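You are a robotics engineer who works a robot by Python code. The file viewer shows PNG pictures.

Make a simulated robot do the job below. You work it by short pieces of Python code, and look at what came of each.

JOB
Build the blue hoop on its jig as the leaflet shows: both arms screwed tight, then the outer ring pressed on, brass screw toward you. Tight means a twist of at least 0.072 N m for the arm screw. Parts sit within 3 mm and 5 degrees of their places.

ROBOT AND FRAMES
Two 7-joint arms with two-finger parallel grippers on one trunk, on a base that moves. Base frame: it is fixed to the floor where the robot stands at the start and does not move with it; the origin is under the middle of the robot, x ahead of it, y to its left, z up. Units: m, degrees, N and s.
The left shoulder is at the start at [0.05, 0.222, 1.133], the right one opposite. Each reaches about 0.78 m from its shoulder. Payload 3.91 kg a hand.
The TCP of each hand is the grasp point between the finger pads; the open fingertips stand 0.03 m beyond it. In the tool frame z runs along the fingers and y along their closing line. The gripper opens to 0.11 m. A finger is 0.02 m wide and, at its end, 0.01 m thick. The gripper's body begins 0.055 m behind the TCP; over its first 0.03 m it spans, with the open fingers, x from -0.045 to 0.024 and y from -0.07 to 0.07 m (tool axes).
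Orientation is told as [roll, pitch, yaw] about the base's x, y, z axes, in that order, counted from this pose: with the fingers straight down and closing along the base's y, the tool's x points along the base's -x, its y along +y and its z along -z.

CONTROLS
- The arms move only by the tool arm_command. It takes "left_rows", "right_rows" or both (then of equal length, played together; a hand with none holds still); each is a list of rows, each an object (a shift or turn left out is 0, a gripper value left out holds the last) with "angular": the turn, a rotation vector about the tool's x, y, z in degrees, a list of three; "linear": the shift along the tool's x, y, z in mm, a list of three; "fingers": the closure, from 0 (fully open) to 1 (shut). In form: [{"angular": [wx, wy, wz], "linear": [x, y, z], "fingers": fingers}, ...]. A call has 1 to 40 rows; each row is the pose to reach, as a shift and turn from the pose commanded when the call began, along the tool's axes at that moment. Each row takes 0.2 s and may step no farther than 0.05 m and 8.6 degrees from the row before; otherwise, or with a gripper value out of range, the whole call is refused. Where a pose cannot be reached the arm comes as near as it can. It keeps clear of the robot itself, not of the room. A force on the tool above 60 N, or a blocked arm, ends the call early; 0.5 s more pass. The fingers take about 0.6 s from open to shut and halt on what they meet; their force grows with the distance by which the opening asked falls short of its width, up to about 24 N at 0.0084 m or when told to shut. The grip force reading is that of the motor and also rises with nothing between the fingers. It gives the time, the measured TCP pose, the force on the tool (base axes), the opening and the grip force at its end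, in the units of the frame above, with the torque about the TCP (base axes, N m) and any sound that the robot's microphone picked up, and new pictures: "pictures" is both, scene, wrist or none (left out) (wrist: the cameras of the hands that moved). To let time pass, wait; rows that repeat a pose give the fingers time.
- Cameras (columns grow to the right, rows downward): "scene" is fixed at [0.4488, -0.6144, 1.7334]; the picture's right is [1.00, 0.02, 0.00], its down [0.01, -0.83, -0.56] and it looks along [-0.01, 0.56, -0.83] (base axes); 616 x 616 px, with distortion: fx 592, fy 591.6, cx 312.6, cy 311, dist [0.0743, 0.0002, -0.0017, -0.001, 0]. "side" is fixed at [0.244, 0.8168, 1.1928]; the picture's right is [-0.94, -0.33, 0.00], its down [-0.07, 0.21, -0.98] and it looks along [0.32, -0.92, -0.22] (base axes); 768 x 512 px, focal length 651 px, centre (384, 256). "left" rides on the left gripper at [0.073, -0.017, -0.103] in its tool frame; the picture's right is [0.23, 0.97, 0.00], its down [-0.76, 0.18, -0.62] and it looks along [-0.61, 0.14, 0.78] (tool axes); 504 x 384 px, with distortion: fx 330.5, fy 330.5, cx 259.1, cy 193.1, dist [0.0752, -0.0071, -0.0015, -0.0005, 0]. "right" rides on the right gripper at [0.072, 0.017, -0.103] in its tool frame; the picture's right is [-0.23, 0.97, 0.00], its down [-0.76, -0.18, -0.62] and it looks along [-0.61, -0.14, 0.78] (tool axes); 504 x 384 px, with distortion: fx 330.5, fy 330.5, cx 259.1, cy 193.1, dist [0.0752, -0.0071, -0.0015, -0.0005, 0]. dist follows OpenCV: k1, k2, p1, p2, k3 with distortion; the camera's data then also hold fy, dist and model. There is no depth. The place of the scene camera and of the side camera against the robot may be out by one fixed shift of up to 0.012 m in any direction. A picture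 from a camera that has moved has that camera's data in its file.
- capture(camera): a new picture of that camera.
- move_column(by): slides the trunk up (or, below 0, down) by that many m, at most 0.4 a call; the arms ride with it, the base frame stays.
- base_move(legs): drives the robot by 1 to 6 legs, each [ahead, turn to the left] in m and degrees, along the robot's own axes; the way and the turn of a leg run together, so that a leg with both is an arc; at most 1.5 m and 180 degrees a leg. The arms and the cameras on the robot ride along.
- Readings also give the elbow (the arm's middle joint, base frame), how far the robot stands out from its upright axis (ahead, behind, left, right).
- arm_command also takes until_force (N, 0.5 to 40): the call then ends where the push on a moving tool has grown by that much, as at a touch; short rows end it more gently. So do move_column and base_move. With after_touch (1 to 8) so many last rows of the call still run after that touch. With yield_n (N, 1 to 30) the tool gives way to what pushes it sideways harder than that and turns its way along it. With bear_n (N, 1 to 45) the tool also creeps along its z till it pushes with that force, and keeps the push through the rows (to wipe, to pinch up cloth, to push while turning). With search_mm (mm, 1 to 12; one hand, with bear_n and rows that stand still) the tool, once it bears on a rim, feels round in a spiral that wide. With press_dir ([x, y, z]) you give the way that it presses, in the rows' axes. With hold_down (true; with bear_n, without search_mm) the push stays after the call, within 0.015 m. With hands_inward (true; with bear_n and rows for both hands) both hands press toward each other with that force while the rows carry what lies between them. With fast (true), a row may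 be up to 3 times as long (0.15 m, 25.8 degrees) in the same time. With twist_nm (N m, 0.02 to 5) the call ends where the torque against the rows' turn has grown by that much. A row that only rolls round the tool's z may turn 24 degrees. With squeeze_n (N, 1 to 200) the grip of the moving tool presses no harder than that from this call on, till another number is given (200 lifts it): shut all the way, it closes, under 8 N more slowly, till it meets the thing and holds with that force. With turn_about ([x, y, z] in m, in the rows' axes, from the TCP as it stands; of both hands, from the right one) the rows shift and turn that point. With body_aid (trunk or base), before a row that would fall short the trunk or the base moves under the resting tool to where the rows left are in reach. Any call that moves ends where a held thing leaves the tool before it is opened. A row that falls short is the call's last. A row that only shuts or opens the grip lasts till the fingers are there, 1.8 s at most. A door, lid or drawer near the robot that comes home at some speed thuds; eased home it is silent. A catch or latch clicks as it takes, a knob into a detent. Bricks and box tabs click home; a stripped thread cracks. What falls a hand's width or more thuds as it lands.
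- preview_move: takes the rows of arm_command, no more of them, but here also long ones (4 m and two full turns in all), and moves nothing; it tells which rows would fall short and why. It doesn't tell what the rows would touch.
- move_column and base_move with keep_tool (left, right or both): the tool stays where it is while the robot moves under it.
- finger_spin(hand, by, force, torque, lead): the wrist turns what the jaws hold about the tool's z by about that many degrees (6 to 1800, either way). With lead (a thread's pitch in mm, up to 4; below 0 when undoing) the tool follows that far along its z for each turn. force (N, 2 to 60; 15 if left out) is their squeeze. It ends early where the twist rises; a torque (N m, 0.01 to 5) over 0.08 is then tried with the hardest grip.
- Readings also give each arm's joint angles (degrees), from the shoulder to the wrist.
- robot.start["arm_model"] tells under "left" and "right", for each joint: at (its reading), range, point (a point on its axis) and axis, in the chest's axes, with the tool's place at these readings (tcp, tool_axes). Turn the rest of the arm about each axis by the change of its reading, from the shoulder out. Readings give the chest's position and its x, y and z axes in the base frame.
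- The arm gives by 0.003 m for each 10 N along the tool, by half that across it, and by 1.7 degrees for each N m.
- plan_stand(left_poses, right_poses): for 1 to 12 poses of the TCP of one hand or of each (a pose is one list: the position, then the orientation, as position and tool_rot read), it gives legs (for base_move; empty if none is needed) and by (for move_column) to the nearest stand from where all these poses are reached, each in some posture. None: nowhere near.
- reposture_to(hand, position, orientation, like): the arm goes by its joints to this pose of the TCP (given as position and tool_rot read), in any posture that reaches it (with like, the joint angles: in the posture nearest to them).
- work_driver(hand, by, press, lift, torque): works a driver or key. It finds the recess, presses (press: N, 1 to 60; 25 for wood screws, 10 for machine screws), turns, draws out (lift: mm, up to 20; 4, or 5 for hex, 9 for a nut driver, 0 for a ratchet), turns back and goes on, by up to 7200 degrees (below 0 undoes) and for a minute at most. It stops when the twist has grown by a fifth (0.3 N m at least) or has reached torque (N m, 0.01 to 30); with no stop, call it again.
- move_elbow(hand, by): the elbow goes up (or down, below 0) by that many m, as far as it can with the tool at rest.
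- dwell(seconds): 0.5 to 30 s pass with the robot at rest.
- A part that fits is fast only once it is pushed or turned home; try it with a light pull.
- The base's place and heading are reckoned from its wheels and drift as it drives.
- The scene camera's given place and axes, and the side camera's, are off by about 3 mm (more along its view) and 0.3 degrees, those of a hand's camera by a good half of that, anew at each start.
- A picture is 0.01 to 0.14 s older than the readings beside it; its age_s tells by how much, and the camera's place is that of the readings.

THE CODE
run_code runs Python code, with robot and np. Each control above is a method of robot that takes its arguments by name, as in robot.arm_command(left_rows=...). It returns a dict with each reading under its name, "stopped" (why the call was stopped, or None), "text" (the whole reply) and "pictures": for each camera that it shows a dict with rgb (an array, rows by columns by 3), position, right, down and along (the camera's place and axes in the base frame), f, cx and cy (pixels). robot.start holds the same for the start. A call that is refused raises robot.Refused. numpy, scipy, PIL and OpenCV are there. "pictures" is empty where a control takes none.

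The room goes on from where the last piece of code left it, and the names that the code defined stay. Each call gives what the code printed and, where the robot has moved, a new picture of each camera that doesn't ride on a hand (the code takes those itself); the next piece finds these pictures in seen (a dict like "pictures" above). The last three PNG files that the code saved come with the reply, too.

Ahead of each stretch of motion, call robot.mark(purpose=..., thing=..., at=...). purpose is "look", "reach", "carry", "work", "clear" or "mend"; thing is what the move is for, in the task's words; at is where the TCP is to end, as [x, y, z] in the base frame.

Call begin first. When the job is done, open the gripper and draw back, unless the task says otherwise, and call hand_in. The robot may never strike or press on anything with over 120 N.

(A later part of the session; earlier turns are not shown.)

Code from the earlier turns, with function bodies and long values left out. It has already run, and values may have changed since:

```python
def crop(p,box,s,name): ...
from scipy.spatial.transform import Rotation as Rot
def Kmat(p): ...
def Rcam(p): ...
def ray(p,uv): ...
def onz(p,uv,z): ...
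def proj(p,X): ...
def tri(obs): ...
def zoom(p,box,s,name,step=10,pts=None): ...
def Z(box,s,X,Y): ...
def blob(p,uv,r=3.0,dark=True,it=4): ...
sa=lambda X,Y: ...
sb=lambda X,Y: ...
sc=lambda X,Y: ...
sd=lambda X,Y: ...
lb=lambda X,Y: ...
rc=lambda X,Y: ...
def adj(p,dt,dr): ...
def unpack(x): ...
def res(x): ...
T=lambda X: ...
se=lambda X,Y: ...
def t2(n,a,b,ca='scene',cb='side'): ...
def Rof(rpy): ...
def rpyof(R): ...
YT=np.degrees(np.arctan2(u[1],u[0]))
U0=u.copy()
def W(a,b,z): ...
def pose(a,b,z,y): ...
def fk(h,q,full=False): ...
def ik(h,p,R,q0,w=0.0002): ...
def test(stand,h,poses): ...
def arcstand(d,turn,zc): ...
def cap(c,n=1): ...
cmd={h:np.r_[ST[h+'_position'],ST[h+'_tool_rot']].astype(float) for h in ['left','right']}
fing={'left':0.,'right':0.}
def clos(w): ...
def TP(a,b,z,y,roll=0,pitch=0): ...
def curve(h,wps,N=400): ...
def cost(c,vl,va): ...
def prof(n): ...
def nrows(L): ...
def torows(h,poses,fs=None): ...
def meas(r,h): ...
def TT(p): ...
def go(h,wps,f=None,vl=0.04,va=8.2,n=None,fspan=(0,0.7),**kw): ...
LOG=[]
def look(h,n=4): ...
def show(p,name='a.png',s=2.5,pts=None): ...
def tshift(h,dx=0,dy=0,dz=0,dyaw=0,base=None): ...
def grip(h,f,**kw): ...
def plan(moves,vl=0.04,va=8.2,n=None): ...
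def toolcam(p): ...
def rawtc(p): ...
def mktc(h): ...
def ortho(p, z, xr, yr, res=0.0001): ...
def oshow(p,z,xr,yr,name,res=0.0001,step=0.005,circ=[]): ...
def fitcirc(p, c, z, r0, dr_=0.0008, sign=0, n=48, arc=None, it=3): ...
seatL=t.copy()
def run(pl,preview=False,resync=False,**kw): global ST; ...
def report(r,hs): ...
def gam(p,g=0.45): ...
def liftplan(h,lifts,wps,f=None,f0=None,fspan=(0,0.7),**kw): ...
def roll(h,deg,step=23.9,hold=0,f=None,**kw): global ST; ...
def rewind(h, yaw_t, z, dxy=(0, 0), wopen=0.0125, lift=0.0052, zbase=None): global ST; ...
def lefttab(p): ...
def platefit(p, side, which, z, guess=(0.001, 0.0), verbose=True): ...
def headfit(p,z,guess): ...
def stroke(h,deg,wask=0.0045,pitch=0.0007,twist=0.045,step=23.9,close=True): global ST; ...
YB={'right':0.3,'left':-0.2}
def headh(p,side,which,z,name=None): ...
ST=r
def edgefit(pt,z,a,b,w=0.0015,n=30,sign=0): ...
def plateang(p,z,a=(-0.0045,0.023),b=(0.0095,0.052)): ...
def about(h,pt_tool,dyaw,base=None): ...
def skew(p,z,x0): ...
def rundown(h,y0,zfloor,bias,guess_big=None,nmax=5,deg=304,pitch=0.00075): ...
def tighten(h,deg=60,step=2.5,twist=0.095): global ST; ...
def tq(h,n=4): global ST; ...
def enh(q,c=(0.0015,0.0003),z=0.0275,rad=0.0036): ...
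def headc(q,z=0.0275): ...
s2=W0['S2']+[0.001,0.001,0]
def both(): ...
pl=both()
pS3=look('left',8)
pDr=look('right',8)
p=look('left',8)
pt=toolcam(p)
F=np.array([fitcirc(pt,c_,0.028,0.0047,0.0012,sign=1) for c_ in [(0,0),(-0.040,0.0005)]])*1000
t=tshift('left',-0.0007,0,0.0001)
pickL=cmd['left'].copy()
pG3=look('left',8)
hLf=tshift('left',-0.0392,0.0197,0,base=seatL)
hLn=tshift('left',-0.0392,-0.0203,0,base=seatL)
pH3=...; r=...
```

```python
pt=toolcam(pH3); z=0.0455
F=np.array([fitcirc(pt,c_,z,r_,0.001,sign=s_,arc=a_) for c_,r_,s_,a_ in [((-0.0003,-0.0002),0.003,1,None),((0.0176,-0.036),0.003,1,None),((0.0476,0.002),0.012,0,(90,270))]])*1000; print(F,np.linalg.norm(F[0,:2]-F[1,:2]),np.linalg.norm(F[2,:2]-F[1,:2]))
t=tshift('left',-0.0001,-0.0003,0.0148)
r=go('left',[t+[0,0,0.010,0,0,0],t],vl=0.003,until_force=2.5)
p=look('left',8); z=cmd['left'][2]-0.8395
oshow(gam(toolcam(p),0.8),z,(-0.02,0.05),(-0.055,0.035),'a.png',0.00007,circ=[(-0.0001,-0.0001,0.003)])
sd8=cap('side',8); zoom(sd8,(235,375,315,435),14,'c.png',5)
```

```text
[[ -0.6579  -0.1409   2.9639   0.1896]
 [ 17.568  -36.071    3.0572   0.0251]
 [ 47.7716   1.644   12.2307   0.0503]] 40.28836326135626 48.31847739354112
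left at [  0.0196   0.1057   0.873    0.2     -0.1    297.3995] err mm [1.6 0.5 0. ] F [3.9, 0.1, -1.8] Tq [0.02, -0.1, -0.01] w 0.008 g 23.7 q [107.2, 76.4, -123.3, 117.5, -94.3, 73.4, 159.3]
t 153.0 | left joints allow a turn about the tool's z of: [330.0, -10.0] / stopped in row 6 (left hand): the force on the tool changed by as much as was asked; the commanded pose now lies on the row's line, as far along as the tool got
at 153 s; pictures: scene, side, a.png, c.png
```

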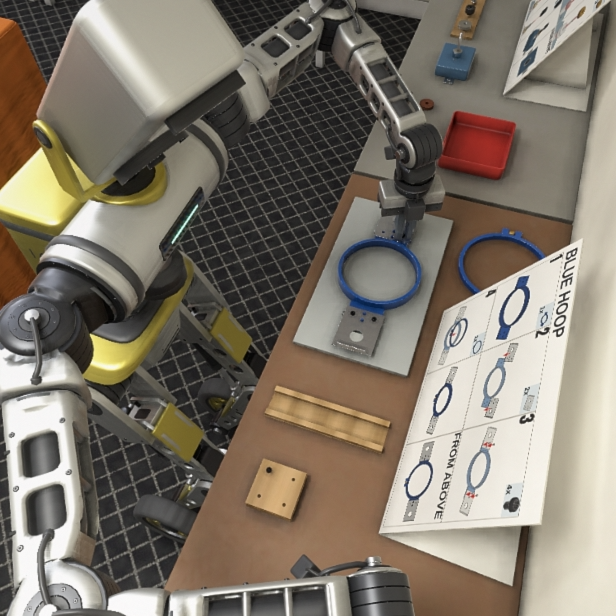

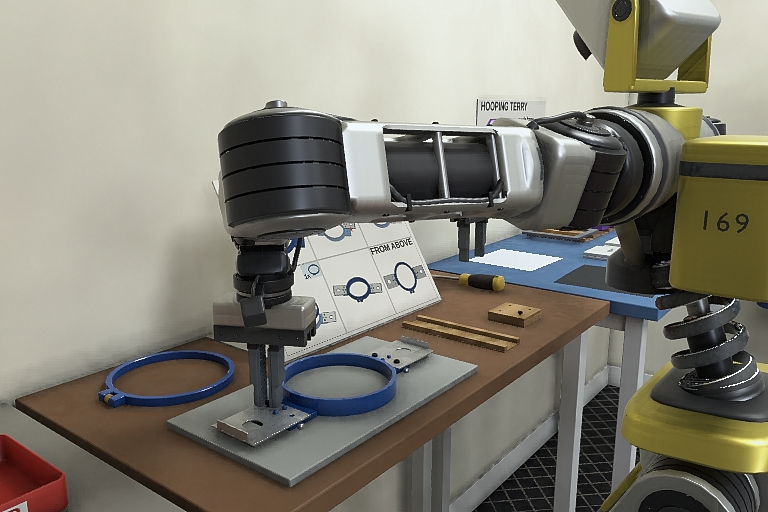

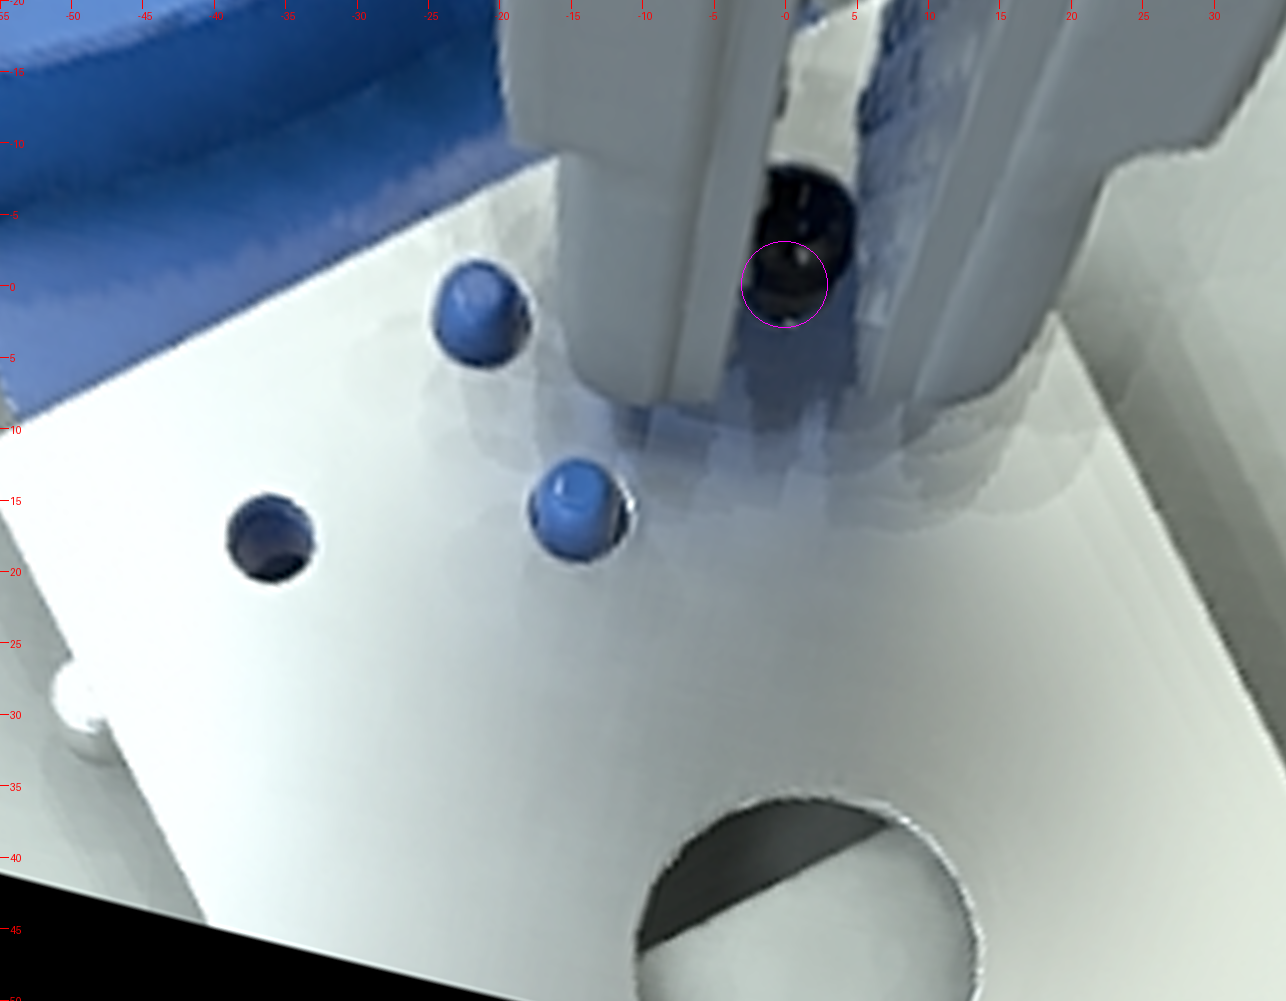

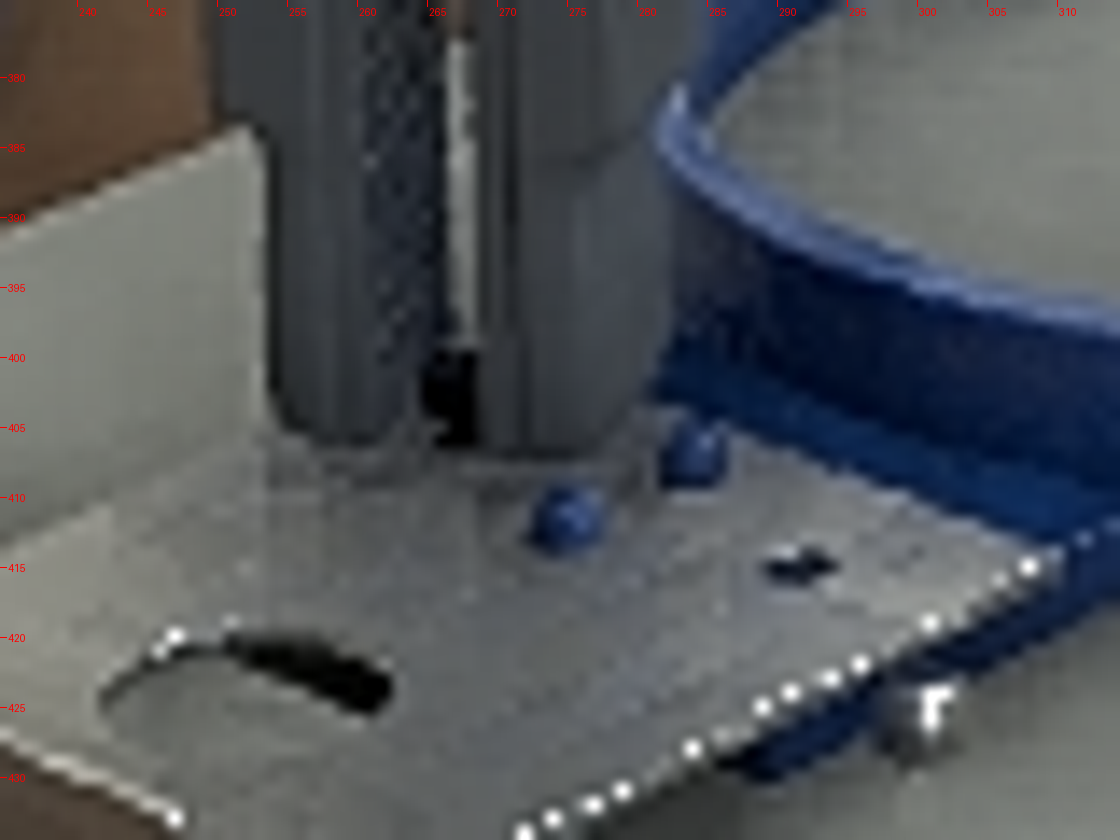

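```python
def roll(h,deg,step=23.9,pre=None,**kw):
    global ST
    lin=[0,0,0] if pre is None else [float(x) for x in Rof(cmd[h][3:]).T@np.array(pre)*1000]
    n=int(np.ceil(abs(deg)/step)); rows=([] if pre is None else [{'linear':lin}])+[{'linear':lin,'angular':[0,0,float(deg*(i+1)/n)]} for i in range(n)]
    y0=cmd[h][5]
    r=robot.arm_command(**{h+'_rows':rows},**kw); ST=r
    if pre is not None: cmd[h][:3]+=pre
    ym=r[h+'_tool_rot'][2]
    if r['stopped']:
        d=((y0+YB[h]-ym)*np.sign(deg)+5)%360-5; cmd[h][5]=y0-np.sign(deg)*d
    else: cmd[h][5]=y0-deg
    if 'bear_n' in kw: cmd[h][2]=r[h+'_position'][2]-0.0003*max(r[h+'_force'][2],0)
    report(r,[h]); return r
robot.mark(purpose="work",thing="turn the third arm screw in",at=[float(cmd['left'][0]),float(cmd['left'][1]),0.872])
r=roll('left',304,pre=np.array([0.0007,0,0]),bear_n=2.5,twist_nm=0.05)
bias=[r['left_position'][2]-cmd['left'][2]-0.0003*r['left_force'][2]]
ZFL=0.8707
if not r['stopped']:
    r=rewind('left',298,0.8733,zbase=ZFL); bias.append(r['left_position'][2]-cmd['left'][2])
    p=look('left',8); z=cmd['left'][2]+np.mean(bias)-ZFL+0.0298; pt=toolcam(p)
    F=np.array([fitcirc(pt,c_,z,r_,0.0012,sign=s_,arc=a_) for c_,r_,s_,a_ in [((0.018,-0.036),0.003,1,None),((0.0476,0.002),0.012,0,(90,270))]])*1000; print(z,F,np.linalg.norm(F[0,:2]-F[1,:2]),headfit(p,z,(-0.003,0))*1000)
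    oshow(gam(pt,0.8),z,(-0.02,0.05),(-0.055,0.035),'a.png',0.00007,circ=[(-0.0001,-0.0001,0.003)])
```

```text
left at [ 0.0195  0.1053  0.8728 -0.1    -0.2    -6.2005] err mm [0.7 0.1 0.1] F [1.0, -0.1, 0.3] Tq [-0.03, -0.03, 0.01] w 0.0081 g 23.7 q [93.9, 77.7, -108.4, 117.4, -96.1, 76.5, -144.9]
t 156.7 | left joints allow a turn about the tool's z of: [20.0, -310.0]
left at [  0.0201   0.1052   0.8731   0.1     -0.1    297.7995] err mm [ 1.2 -0.2 -0.2] F [0.4, -0.5, 0.3] Tq [-0.02, -0.02, -0.02] w 0.0121 g 0.0 q [89.2, 77.8, -103.4, 117.3, -96.8, 77.4, 159.1]
t 160.4 | left joints allow a turn about the tool's z of: [330.0, -10.0]
0.03229999999999995 [[ 18.8386 -36.0024   3.0582   0.0513]
 [ 48.4431   1.379   12.0088   0.0616]] 47.68432427890427 [-6.8  3.8]
at 160 s; pictures: scene, side, a.png
```

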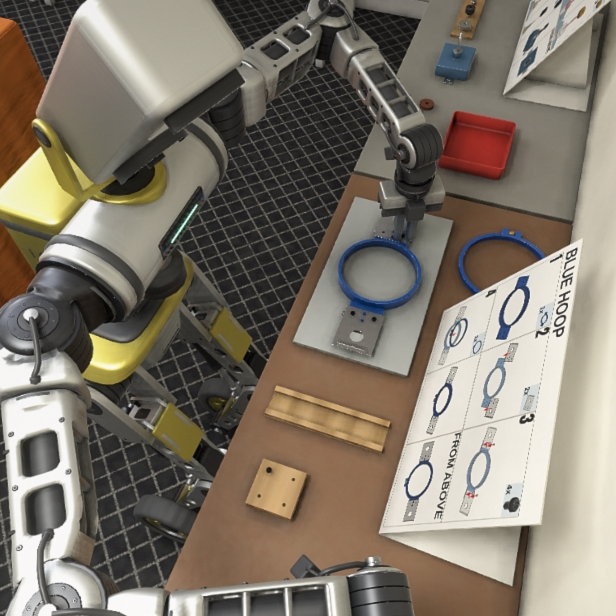

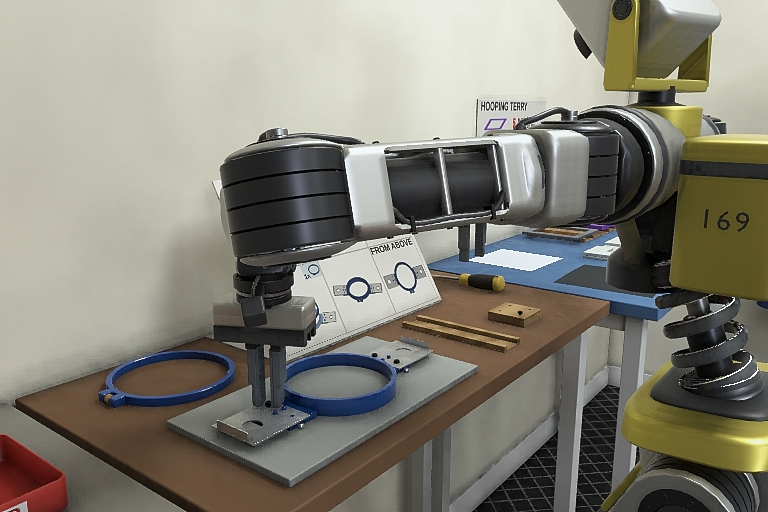

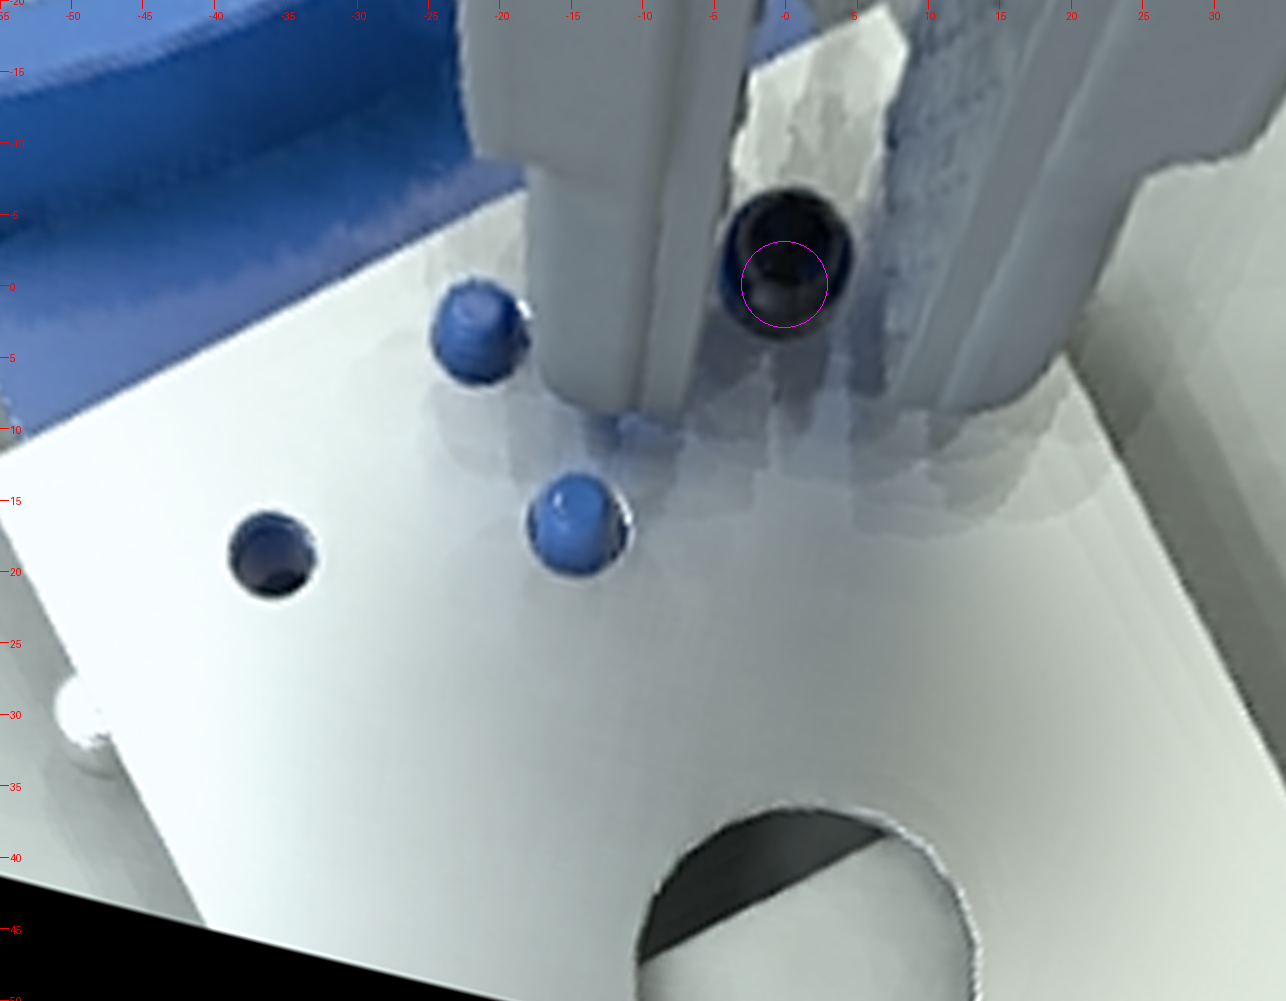

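```python
def stroke(h,deg,wask=0.0045,pitch=0.0007,twist=0.045,step=23.9,pre=(0,0)):
    global ST
    n=int(np.ceil(abs(deg)/step)); f=clos(wask); y0=cmd[h][5]; z0=cmd[h][2]; a,b=float(pre[0]*1000),float(pre[1]*1000)
    rows=([{'linear':[a,b,0]}] if (a or b) else [])+[{'linear':[a,b,0],'fingers':f}]+[{'angular':[0,0,float(deg*(i+1)/n)],'linear':[a,b,float(1000*pitch*deg/360*(i+1)/n)]} for i in range(n)]
    r=robot.arm_command(**{h+'_rows':rows},twist_nm=twist); ST=r; fing[h]=f
    cmd[h]=tshift(h,pre[0],pre[1],0)
    d=deg
    if r['stopped']: d=(y0+YB[h]-r[h+'_tool_rot'][2]+5)%360-5
    cmd[h][5]=y0-d; cmd[h][2]=z0-pitch*d/360
    report(r,[h]); print('turned',round(d,1)); return r,d
def rundown(h,y0,zfloor,bias,nmax=5,deg=304,pitch=0.00075,pre=(0,0)):
    tot=0
    for i in range(nmax):
        r,d=stroke(h,deg,pitch=pitch,pre=pre if i==0 else (0,0)); tot+=d
        if r['stopped']: break
        bias.append(r[h+'_position'][2]-cmd[h][2]-0.0003*r[h+'_force'][2]); b=np.mean(bias)
        if i==nmax-1: break
        r=rewind(h,y0,max(cmd[h][2],zfloor+0.0014-b),zbase=zfloor-b); bias.append(r[h+'_position'][2]-cmd[h][2])
        p=look(h,4); z=cmd[h][2]+np.mean(bias)-zfloor+0.0298
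        print('   head edges',headfit(p,z,(-0.001,0))*1000,'bias',round(np.mean(bias)*1000,2))
    print('total',tot); return r
ZFL=0.8711
r=rundown('left',298,ZFL,bias,nmax=3,pre=(0.0005,0))
oshow(gam(toolcam(LOG[-1]),0.8),0.0315,(-0.02,0.05),(-0.055,0.035),'a.png',0.00007,circ=[(-0.0001,-0.0001,0.003)])
```

```text
left at [ 0.0196  0.1044  0.8714 -0.1     0.2    -6.6005] err mm [ 0.5 -1.3 -1.3] F [-0.2, -0.8, -0.6] Tq [0.02, -0.01, -0.02] w 0.0083 g 9.8 q [97.3, 77.4, -111.7, 117.2, -95.2, 76.4, -145.4]
t 164.1 | left joints allow a turn about the tool's z of: [20.0, -310.0]
turned 304
left at [  0.0198   0.1053   0.8724   0.      -0.3    297.8995] err mm [ 1.  -0.5 -0.5] F [0.7, 0.7, 1.1] Tq [0.0, -0.01, -0.05] w 0.0122 g 0.0 q [88.0, 78.2, -102.4, 117.3, -97.0, 77.1, 158.9]
t 167.8 | left joints allow a turn about the tool's z of: [330.0, -10.0]
   head edges [-6.6  4. ] bias -0.45
left at [ 0.0202  0.1061  0.8721 -0.2     0.     -6.6005] err mm [ 1.6  0.1 -0.2] F [2.6, 0.7, 0.3] Tq [0.05, -0.11, 0.02] w 0.0086 g 11.4 q [96.9, 77.6, -111.5, 117.3, -95.3, 76.0, -145.5]
t 171.7 | left joints allow a turn about the tool's z of: [20.0, -310.0]
turned 304
left at [  0.0191   0.1058   0.872    0.      -0.1    297.9995] err mm [ 0.4  0.2 -0.9] F [0.6, 0.3, 0.2] Tq [-0.02, -0.02, 0.0] w 0.0124 g 0.1 q [91.1, 78.1, -105.0, 117.5, -96.3, 77.4, 159.0]
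t 175.4 | left joints allow a turn about the tool's z of: [330.0, -10.0]
   head edges [-5.9  4.5] bias -0.5
left at [ 0.0193  0.1051  0.8712 -0.1     0.1    -6.6005] err mm [ 0.4 -0.5 -1.1] F [0.0, -0.3, -0.3] Tq [0.02, 0.01, 0.01] w 0.0076 g 18.1 q [93.1, 77.6, -108.1, 117.0, -96.2, 76.3, -145.4]
t 178.9 | left joints allow a turn about the tool's z of: [20.0, -310.0]
turned 304
total 912
at 179 s; pictures: scene, side, a.png
```

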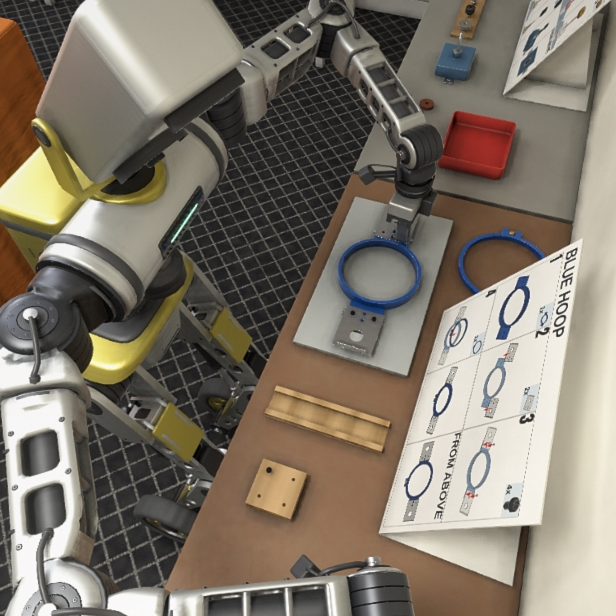

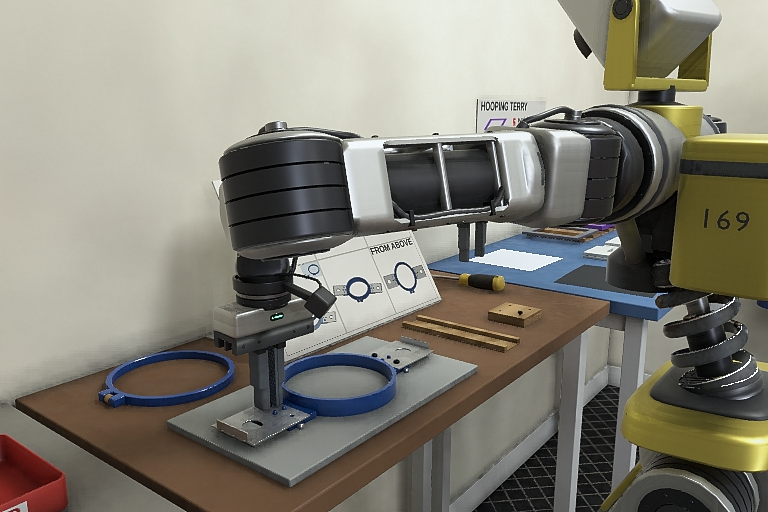

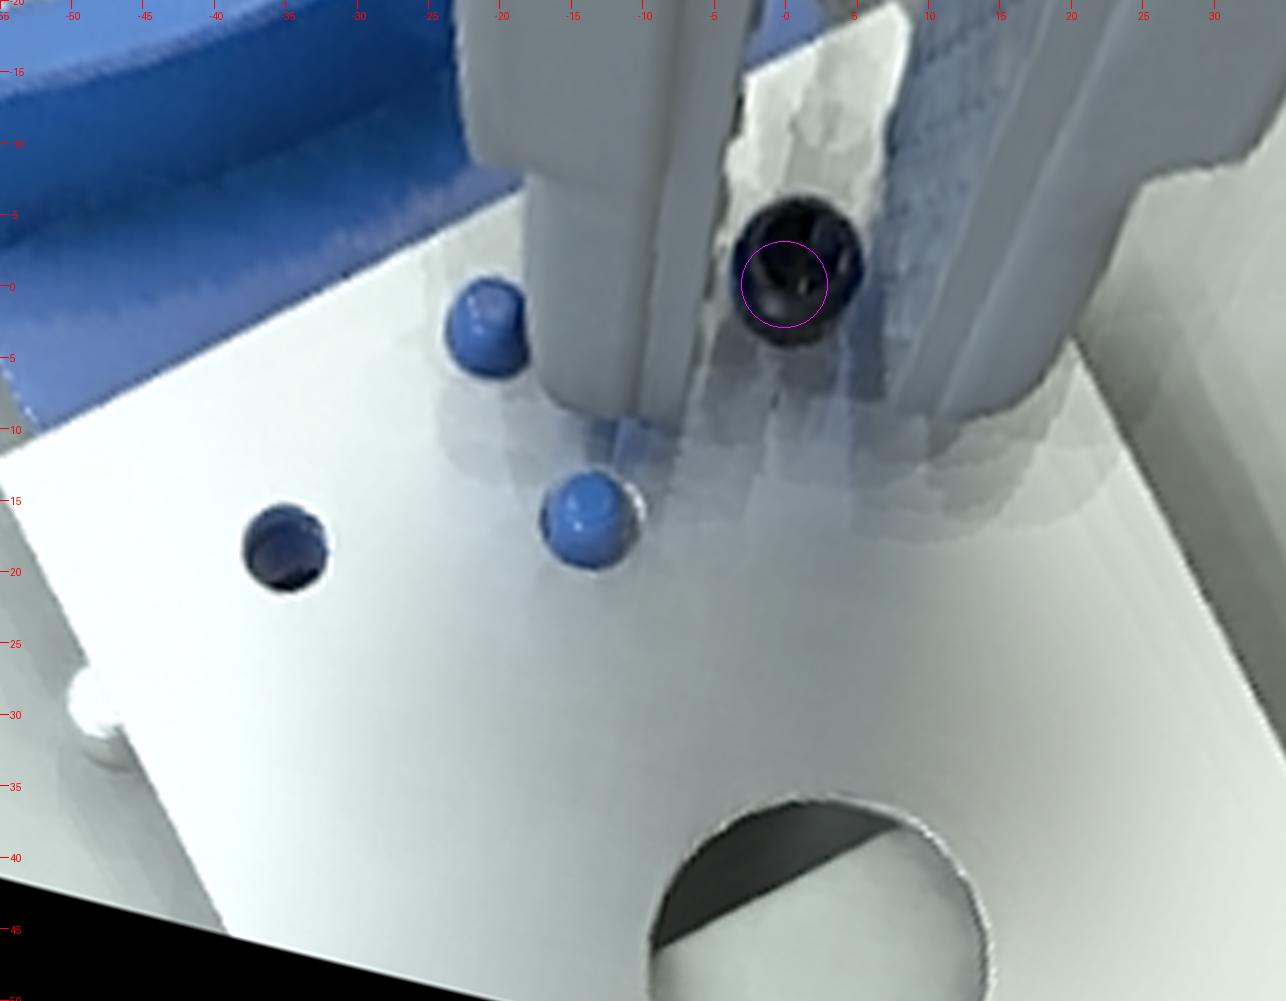

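```python
hLf2=cmd['left'].copy()
s1=tshift('left',-0.040,0.0002,0,base=pickL); s1[5]=YT+150
c=cmd['left']
pl=liftplan('left',[0,0.004,0.012],[c+[0,0,0.06,0,0,4],s1+[0,0.03,0.06,0,0,-8],s1+[0,0,0.012,0,0,0],s1],f0=clos(0.015),vl=0.045)
run(pl,preview=True)
ch=np.array(ST['chest position']); Rb=np.array(ST['chest axes']); print(ch,Rb)
Rb=Rot.from_euler('z',-20,degrees=True).as_matrix()
for q0 in ([91,-22,-106,69,-83,75,60],[60,-15,-70,75,-120,100,60],[120,-15,-135,75,-55,55,60]):
    q,e,ea=ik('left',Rb.T@(s1[:3]-ch),Rb.T@Rof(s1[3:]),np.array(q0)); print(q,e,ea,fk('left',q,True)[2][3])
```

```text
25 rows; every row is in reach
[ 0.1557 -0.0252  1.1335] [[ 0.9399 -0.3414  0.    ]
 [ 0.3414  0.9399  0.    ]
 [ 0.      0.      1.    ]]
[  90.0422  -22.     -104.4229   76.0864  -86.4166   76.0024   68.7418] 0.002126510286283507 0.0003465228816301633 [ 0.3187  0.0928 -0.0047]
[  60.3804  -21.3586  -78.1433   76.0932 -123.1775  103.5156   61.5517] 0.0005509062243881572 0.00013269450070371887 [ 0.2868  0.0956 -0.1299]
[  90.0893  -22.     -104.4623   76.1012  -86.362    75.9523   68.7428] 0.03925081199199183 0.0050299434302750615 [ 0.3187  0.0928 -0.0045]
at 179 s; pictures: scene, side
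```

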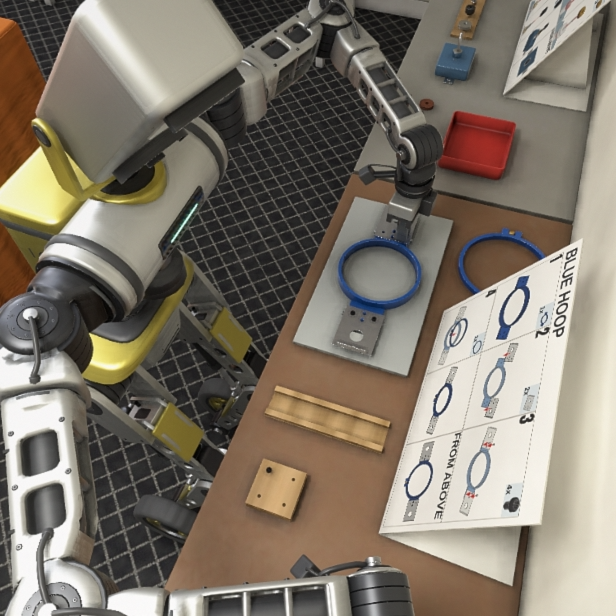

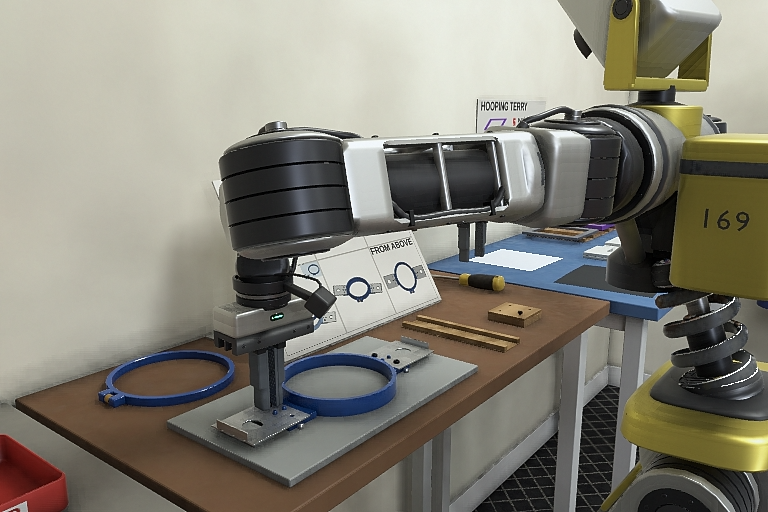

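```python
robot.mark(purpose="reach",thing="fourth arm screw in the block",at=[float(x) for x in s1[:3]])
pl=liftplan('left',[0,0.004,0.012],[c+[0,0,0.06,0,0,4],s1+[0,0.03,0.06,0,0,-8],s1+[0,0,0.010,0,0,0]],f0=clos(0.016),vl=0.045)
r=run(pl)
pS4=look('left',8); pt=toolcam(pS4); z=0.0425
oshow(gam(pt,0.7),z,(-0.04,0.07),(-0.04,0.07),'a.png',0.00009,circ=[(-0.0001,-0.0001,0.0042)])
```

```text
left at [ -0.0524  -0.4233   0.8804   0.       0.2    149.5995] err mm [-3.1  1.3  0.2] F [-0.4, 0.0, -0.1] Tq [-0.02, 0.01, -0.02] w 0.0157 g 0.1 q [91.4, -21.7, -102.9, 77.8, -86.0, 77.1, 69.5]
t 184.2 | left joints allow a turn about the tool's z of: [240.0, -100.0]
at 184 s; pictures: scene, side, a.png
```

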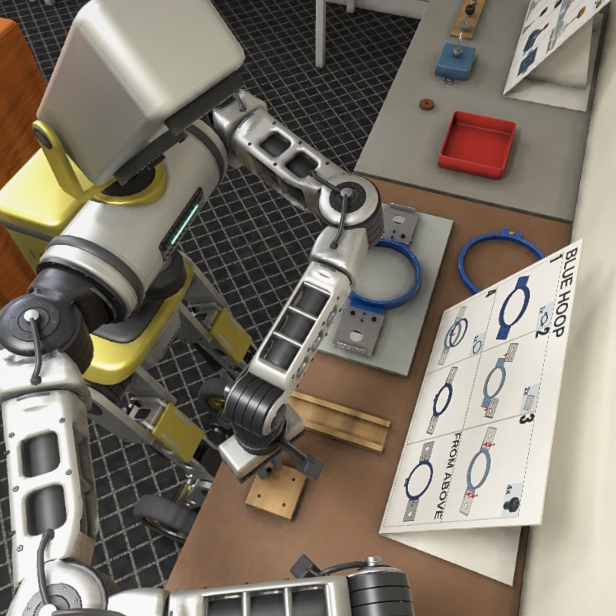

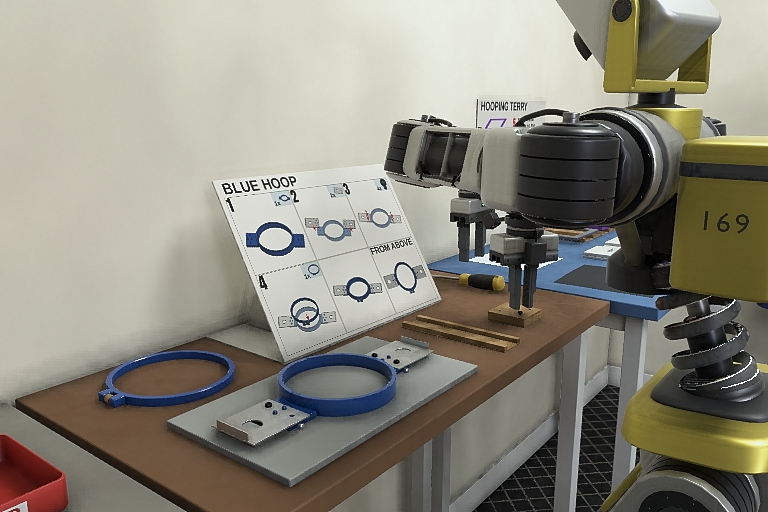

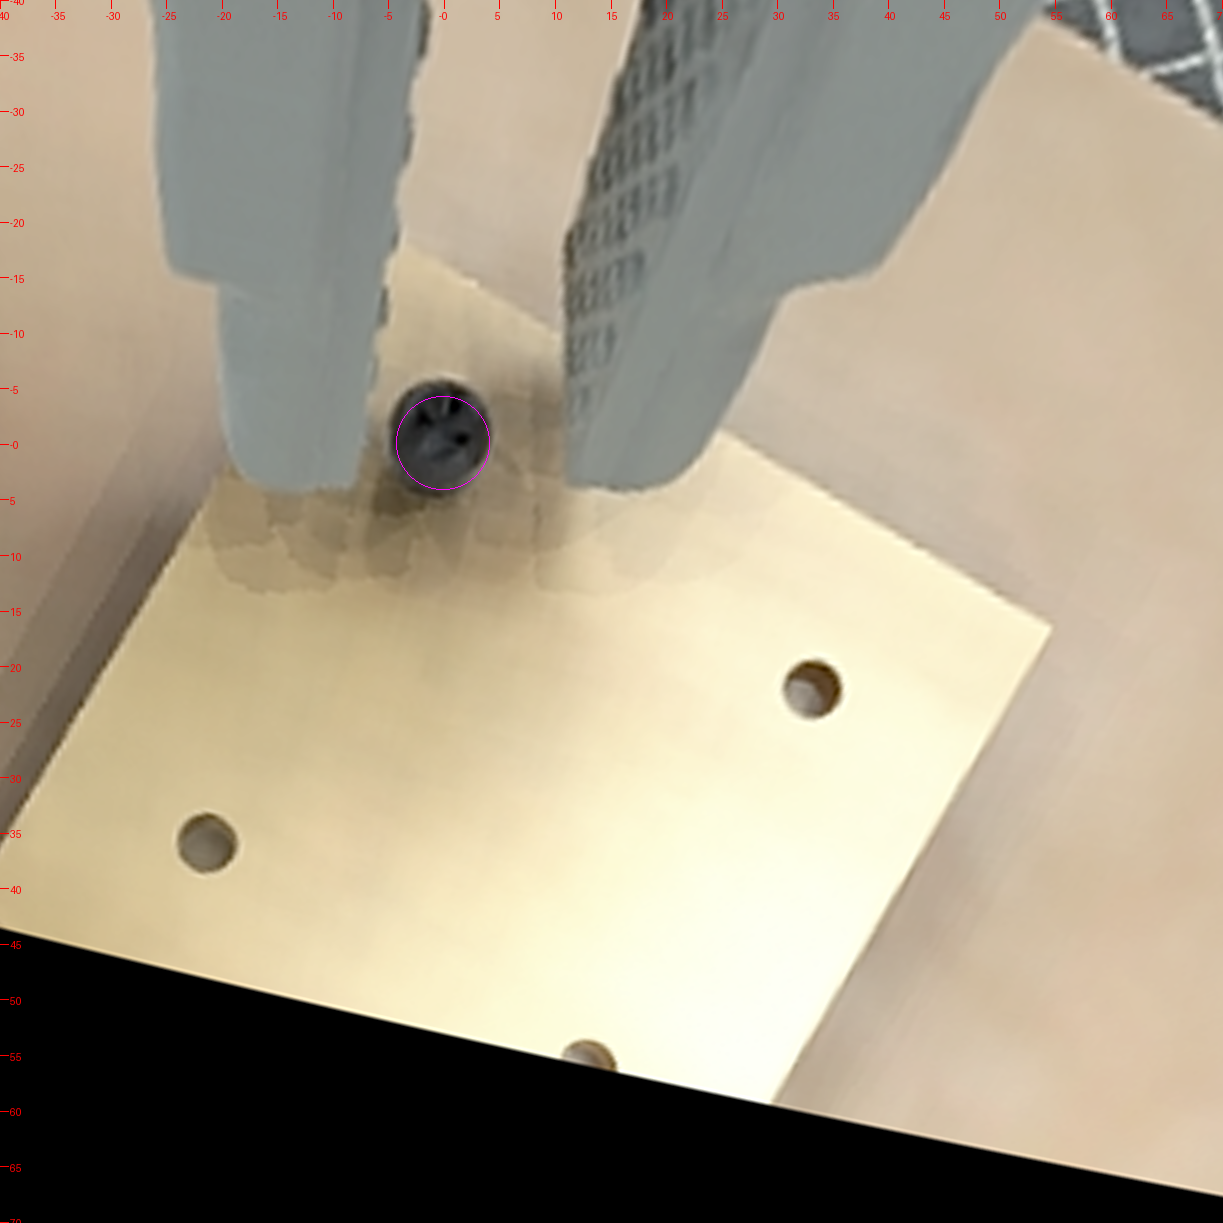

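```python
def blockfit(p,z,g=((0.036,-0.0213),(0.022,0.0332))):
    pt=toolcam(p)
    for _ in range(2):
        F=np.array([fitcirc(pt,c_,z,0.0027,0.0012,sign=1) for c_ in g]); s=0.04*2**.5/np.linalg.norm(F[0,:2]-F[1,:2])
        cam=pt['position']; g=[cam[:2]+(f[:2]-cam[:2])*s for f in F]; z=cam[2]+(z-cam[2])*s
    a,b=g; m=(a+b)/2; d=(b-a)/2; hole=m+np.array([-d[1],d[0]]); 
    hd=fitcirc(pt,hole,z-0.0047,0.0047,0.0015,sign=1)
    print('block z',z,'hole',hole*1000,'head',hd*1000); return z,hole,hd
zb,hole,hd=blockfit(pS4,0.0425)
t=tshift('left',hd[0]+0.0001,hd[1]+0.0001,zb-0.0047-0.028)
r=go('left',[t+[0,0,0.005,0,0,0],t],vl=0.006,until_force=4)
p=look('left',8); zb,hole,hd=blockfit(p,0.0327,((0.0345,-0.0205),(0.0203,0.0343)))
oshow(gam(toolcam(p),0.7),0.028,(-0.02,0.03),(-0.03,0.04),'a.png',0.00007,circ=[(-0.0001,-0.0001,0.0042)])
```

```text
block z 0.04341866806383565 hole [ 1.2603 -0.9783] head [ 0.86   -0.9263  4.6198  0.1456]
left at [ -0.0501  -0.424    0.8703   0.       0.2    149.4995] err mm [-2.3  0.1  0.8] F [-0.3, 0.4, 0.1] Tq [0.0, 0.0, 0.01] w 0.0157 g 0.0 q [90.2, -21.7, -104.2, 77.3, -86.8, 76.1, 69.1]
t 185.0 | left joints allow a turn about the tool's z of: [240.0, -100.0]
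block z 0.03293257209256731 hole [0.3987 0.6249] head [-0.0998  0.6506  4.472   0.1481]
at 185 s; pictures: scene, side, a.png
```

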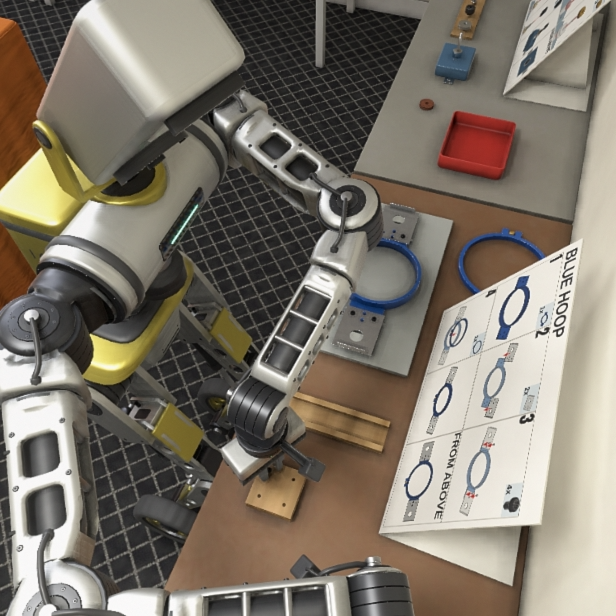

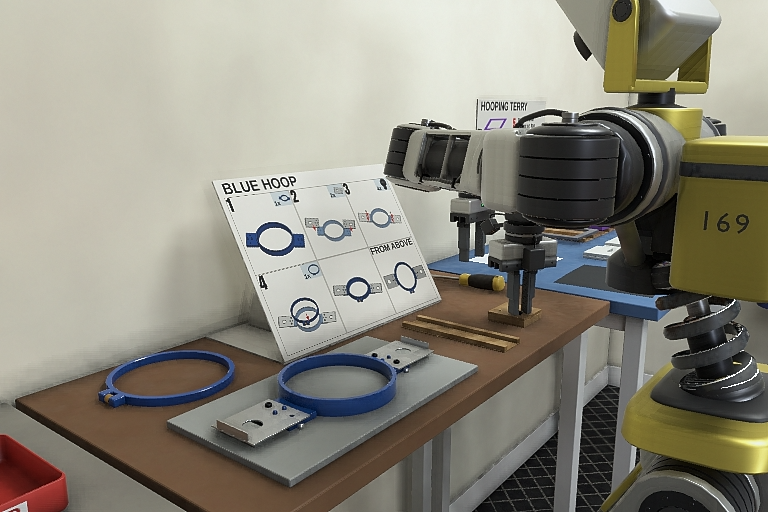

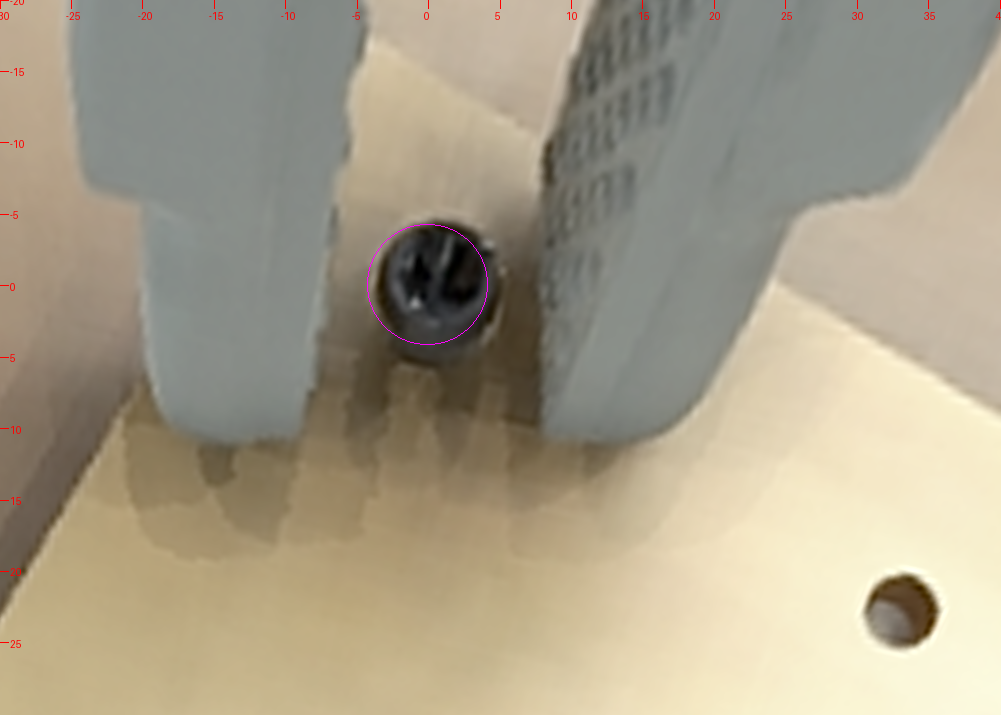

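```python
t=tshift('left',0.0004,0.0006,0.0)
r=run({'left':(np.array([t,t,t]),[fing['left'],fing['left'],1.0])})
pG4=look('left',8)
oshow(gam(toolcam(pG4),0.6),0.028,(-0.016,0.02),(-0.025,0.025),'b.png',0.00005,circ=[(-0.0001,-0.0001,0.0042)])
if 0.007<r['left_width']<0.009:
    hn=hLf2.copy(); hn[:3]-=0.040*U0
    hov=np.r_[hn[:2],0.886,0,0,YT+290]; c=cmd['left']
    robot.mark(purpose="carry",thing="fourth arm screw to the left arm's near hole",at=[float(hn[0]),float(hn[1]),0.873])
    pl=liftplan('left',[0.003,0.010],[c+[0,0,0.055,0,0,3],hov+[0,0,0.05,0,0,-8],hov],vl=0.045)
    pv=run(pl,preview=True)
    if 'every row' in pv['text']:
        r=run(pl)
        pH4=look('left',8)
        oshow(gam(toolcam(pH4),0.8),0.044,(-0.04,0.05),(-0.045,0.06),'a.png',0.00008,circ=[(-0.0001,-0.0001,0.003)])
```

```text
left at [ -0.0499  -0.4241   0.8698   0.       0.3    149.4995] err mm [-2.1  0.6  0.3] F [0.0, 0.2, -0.5] Tq [0.02, -0.01, 0.04] w 0.0082 g 23.6 q [90.2, -21.9, -104.2, 76.9, -86.8, 76.1, 69.0]
t 186.0 | left joints allow a turn about the tool's z of: [240.0, -100.0]
21 rows; every row is in reach
left at [ -0.0192   0.107    0.8851   0.      -0.1    289.5995] err mm [ 2.5  0.8 -0.9] F [0.0, -0.3, 0.6] Tq [0.01, 0.01, 0.01] w 0.0082 g 24.0 q [100.0, 85.0, -113.3, 126.1, -97.2, 78.6, 152.2]
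t 190.6 | left joints allow a turn about the tool's z of: [320.0, -20.0]
at 191 s; pictures: scene, side, b.png, a.png
```

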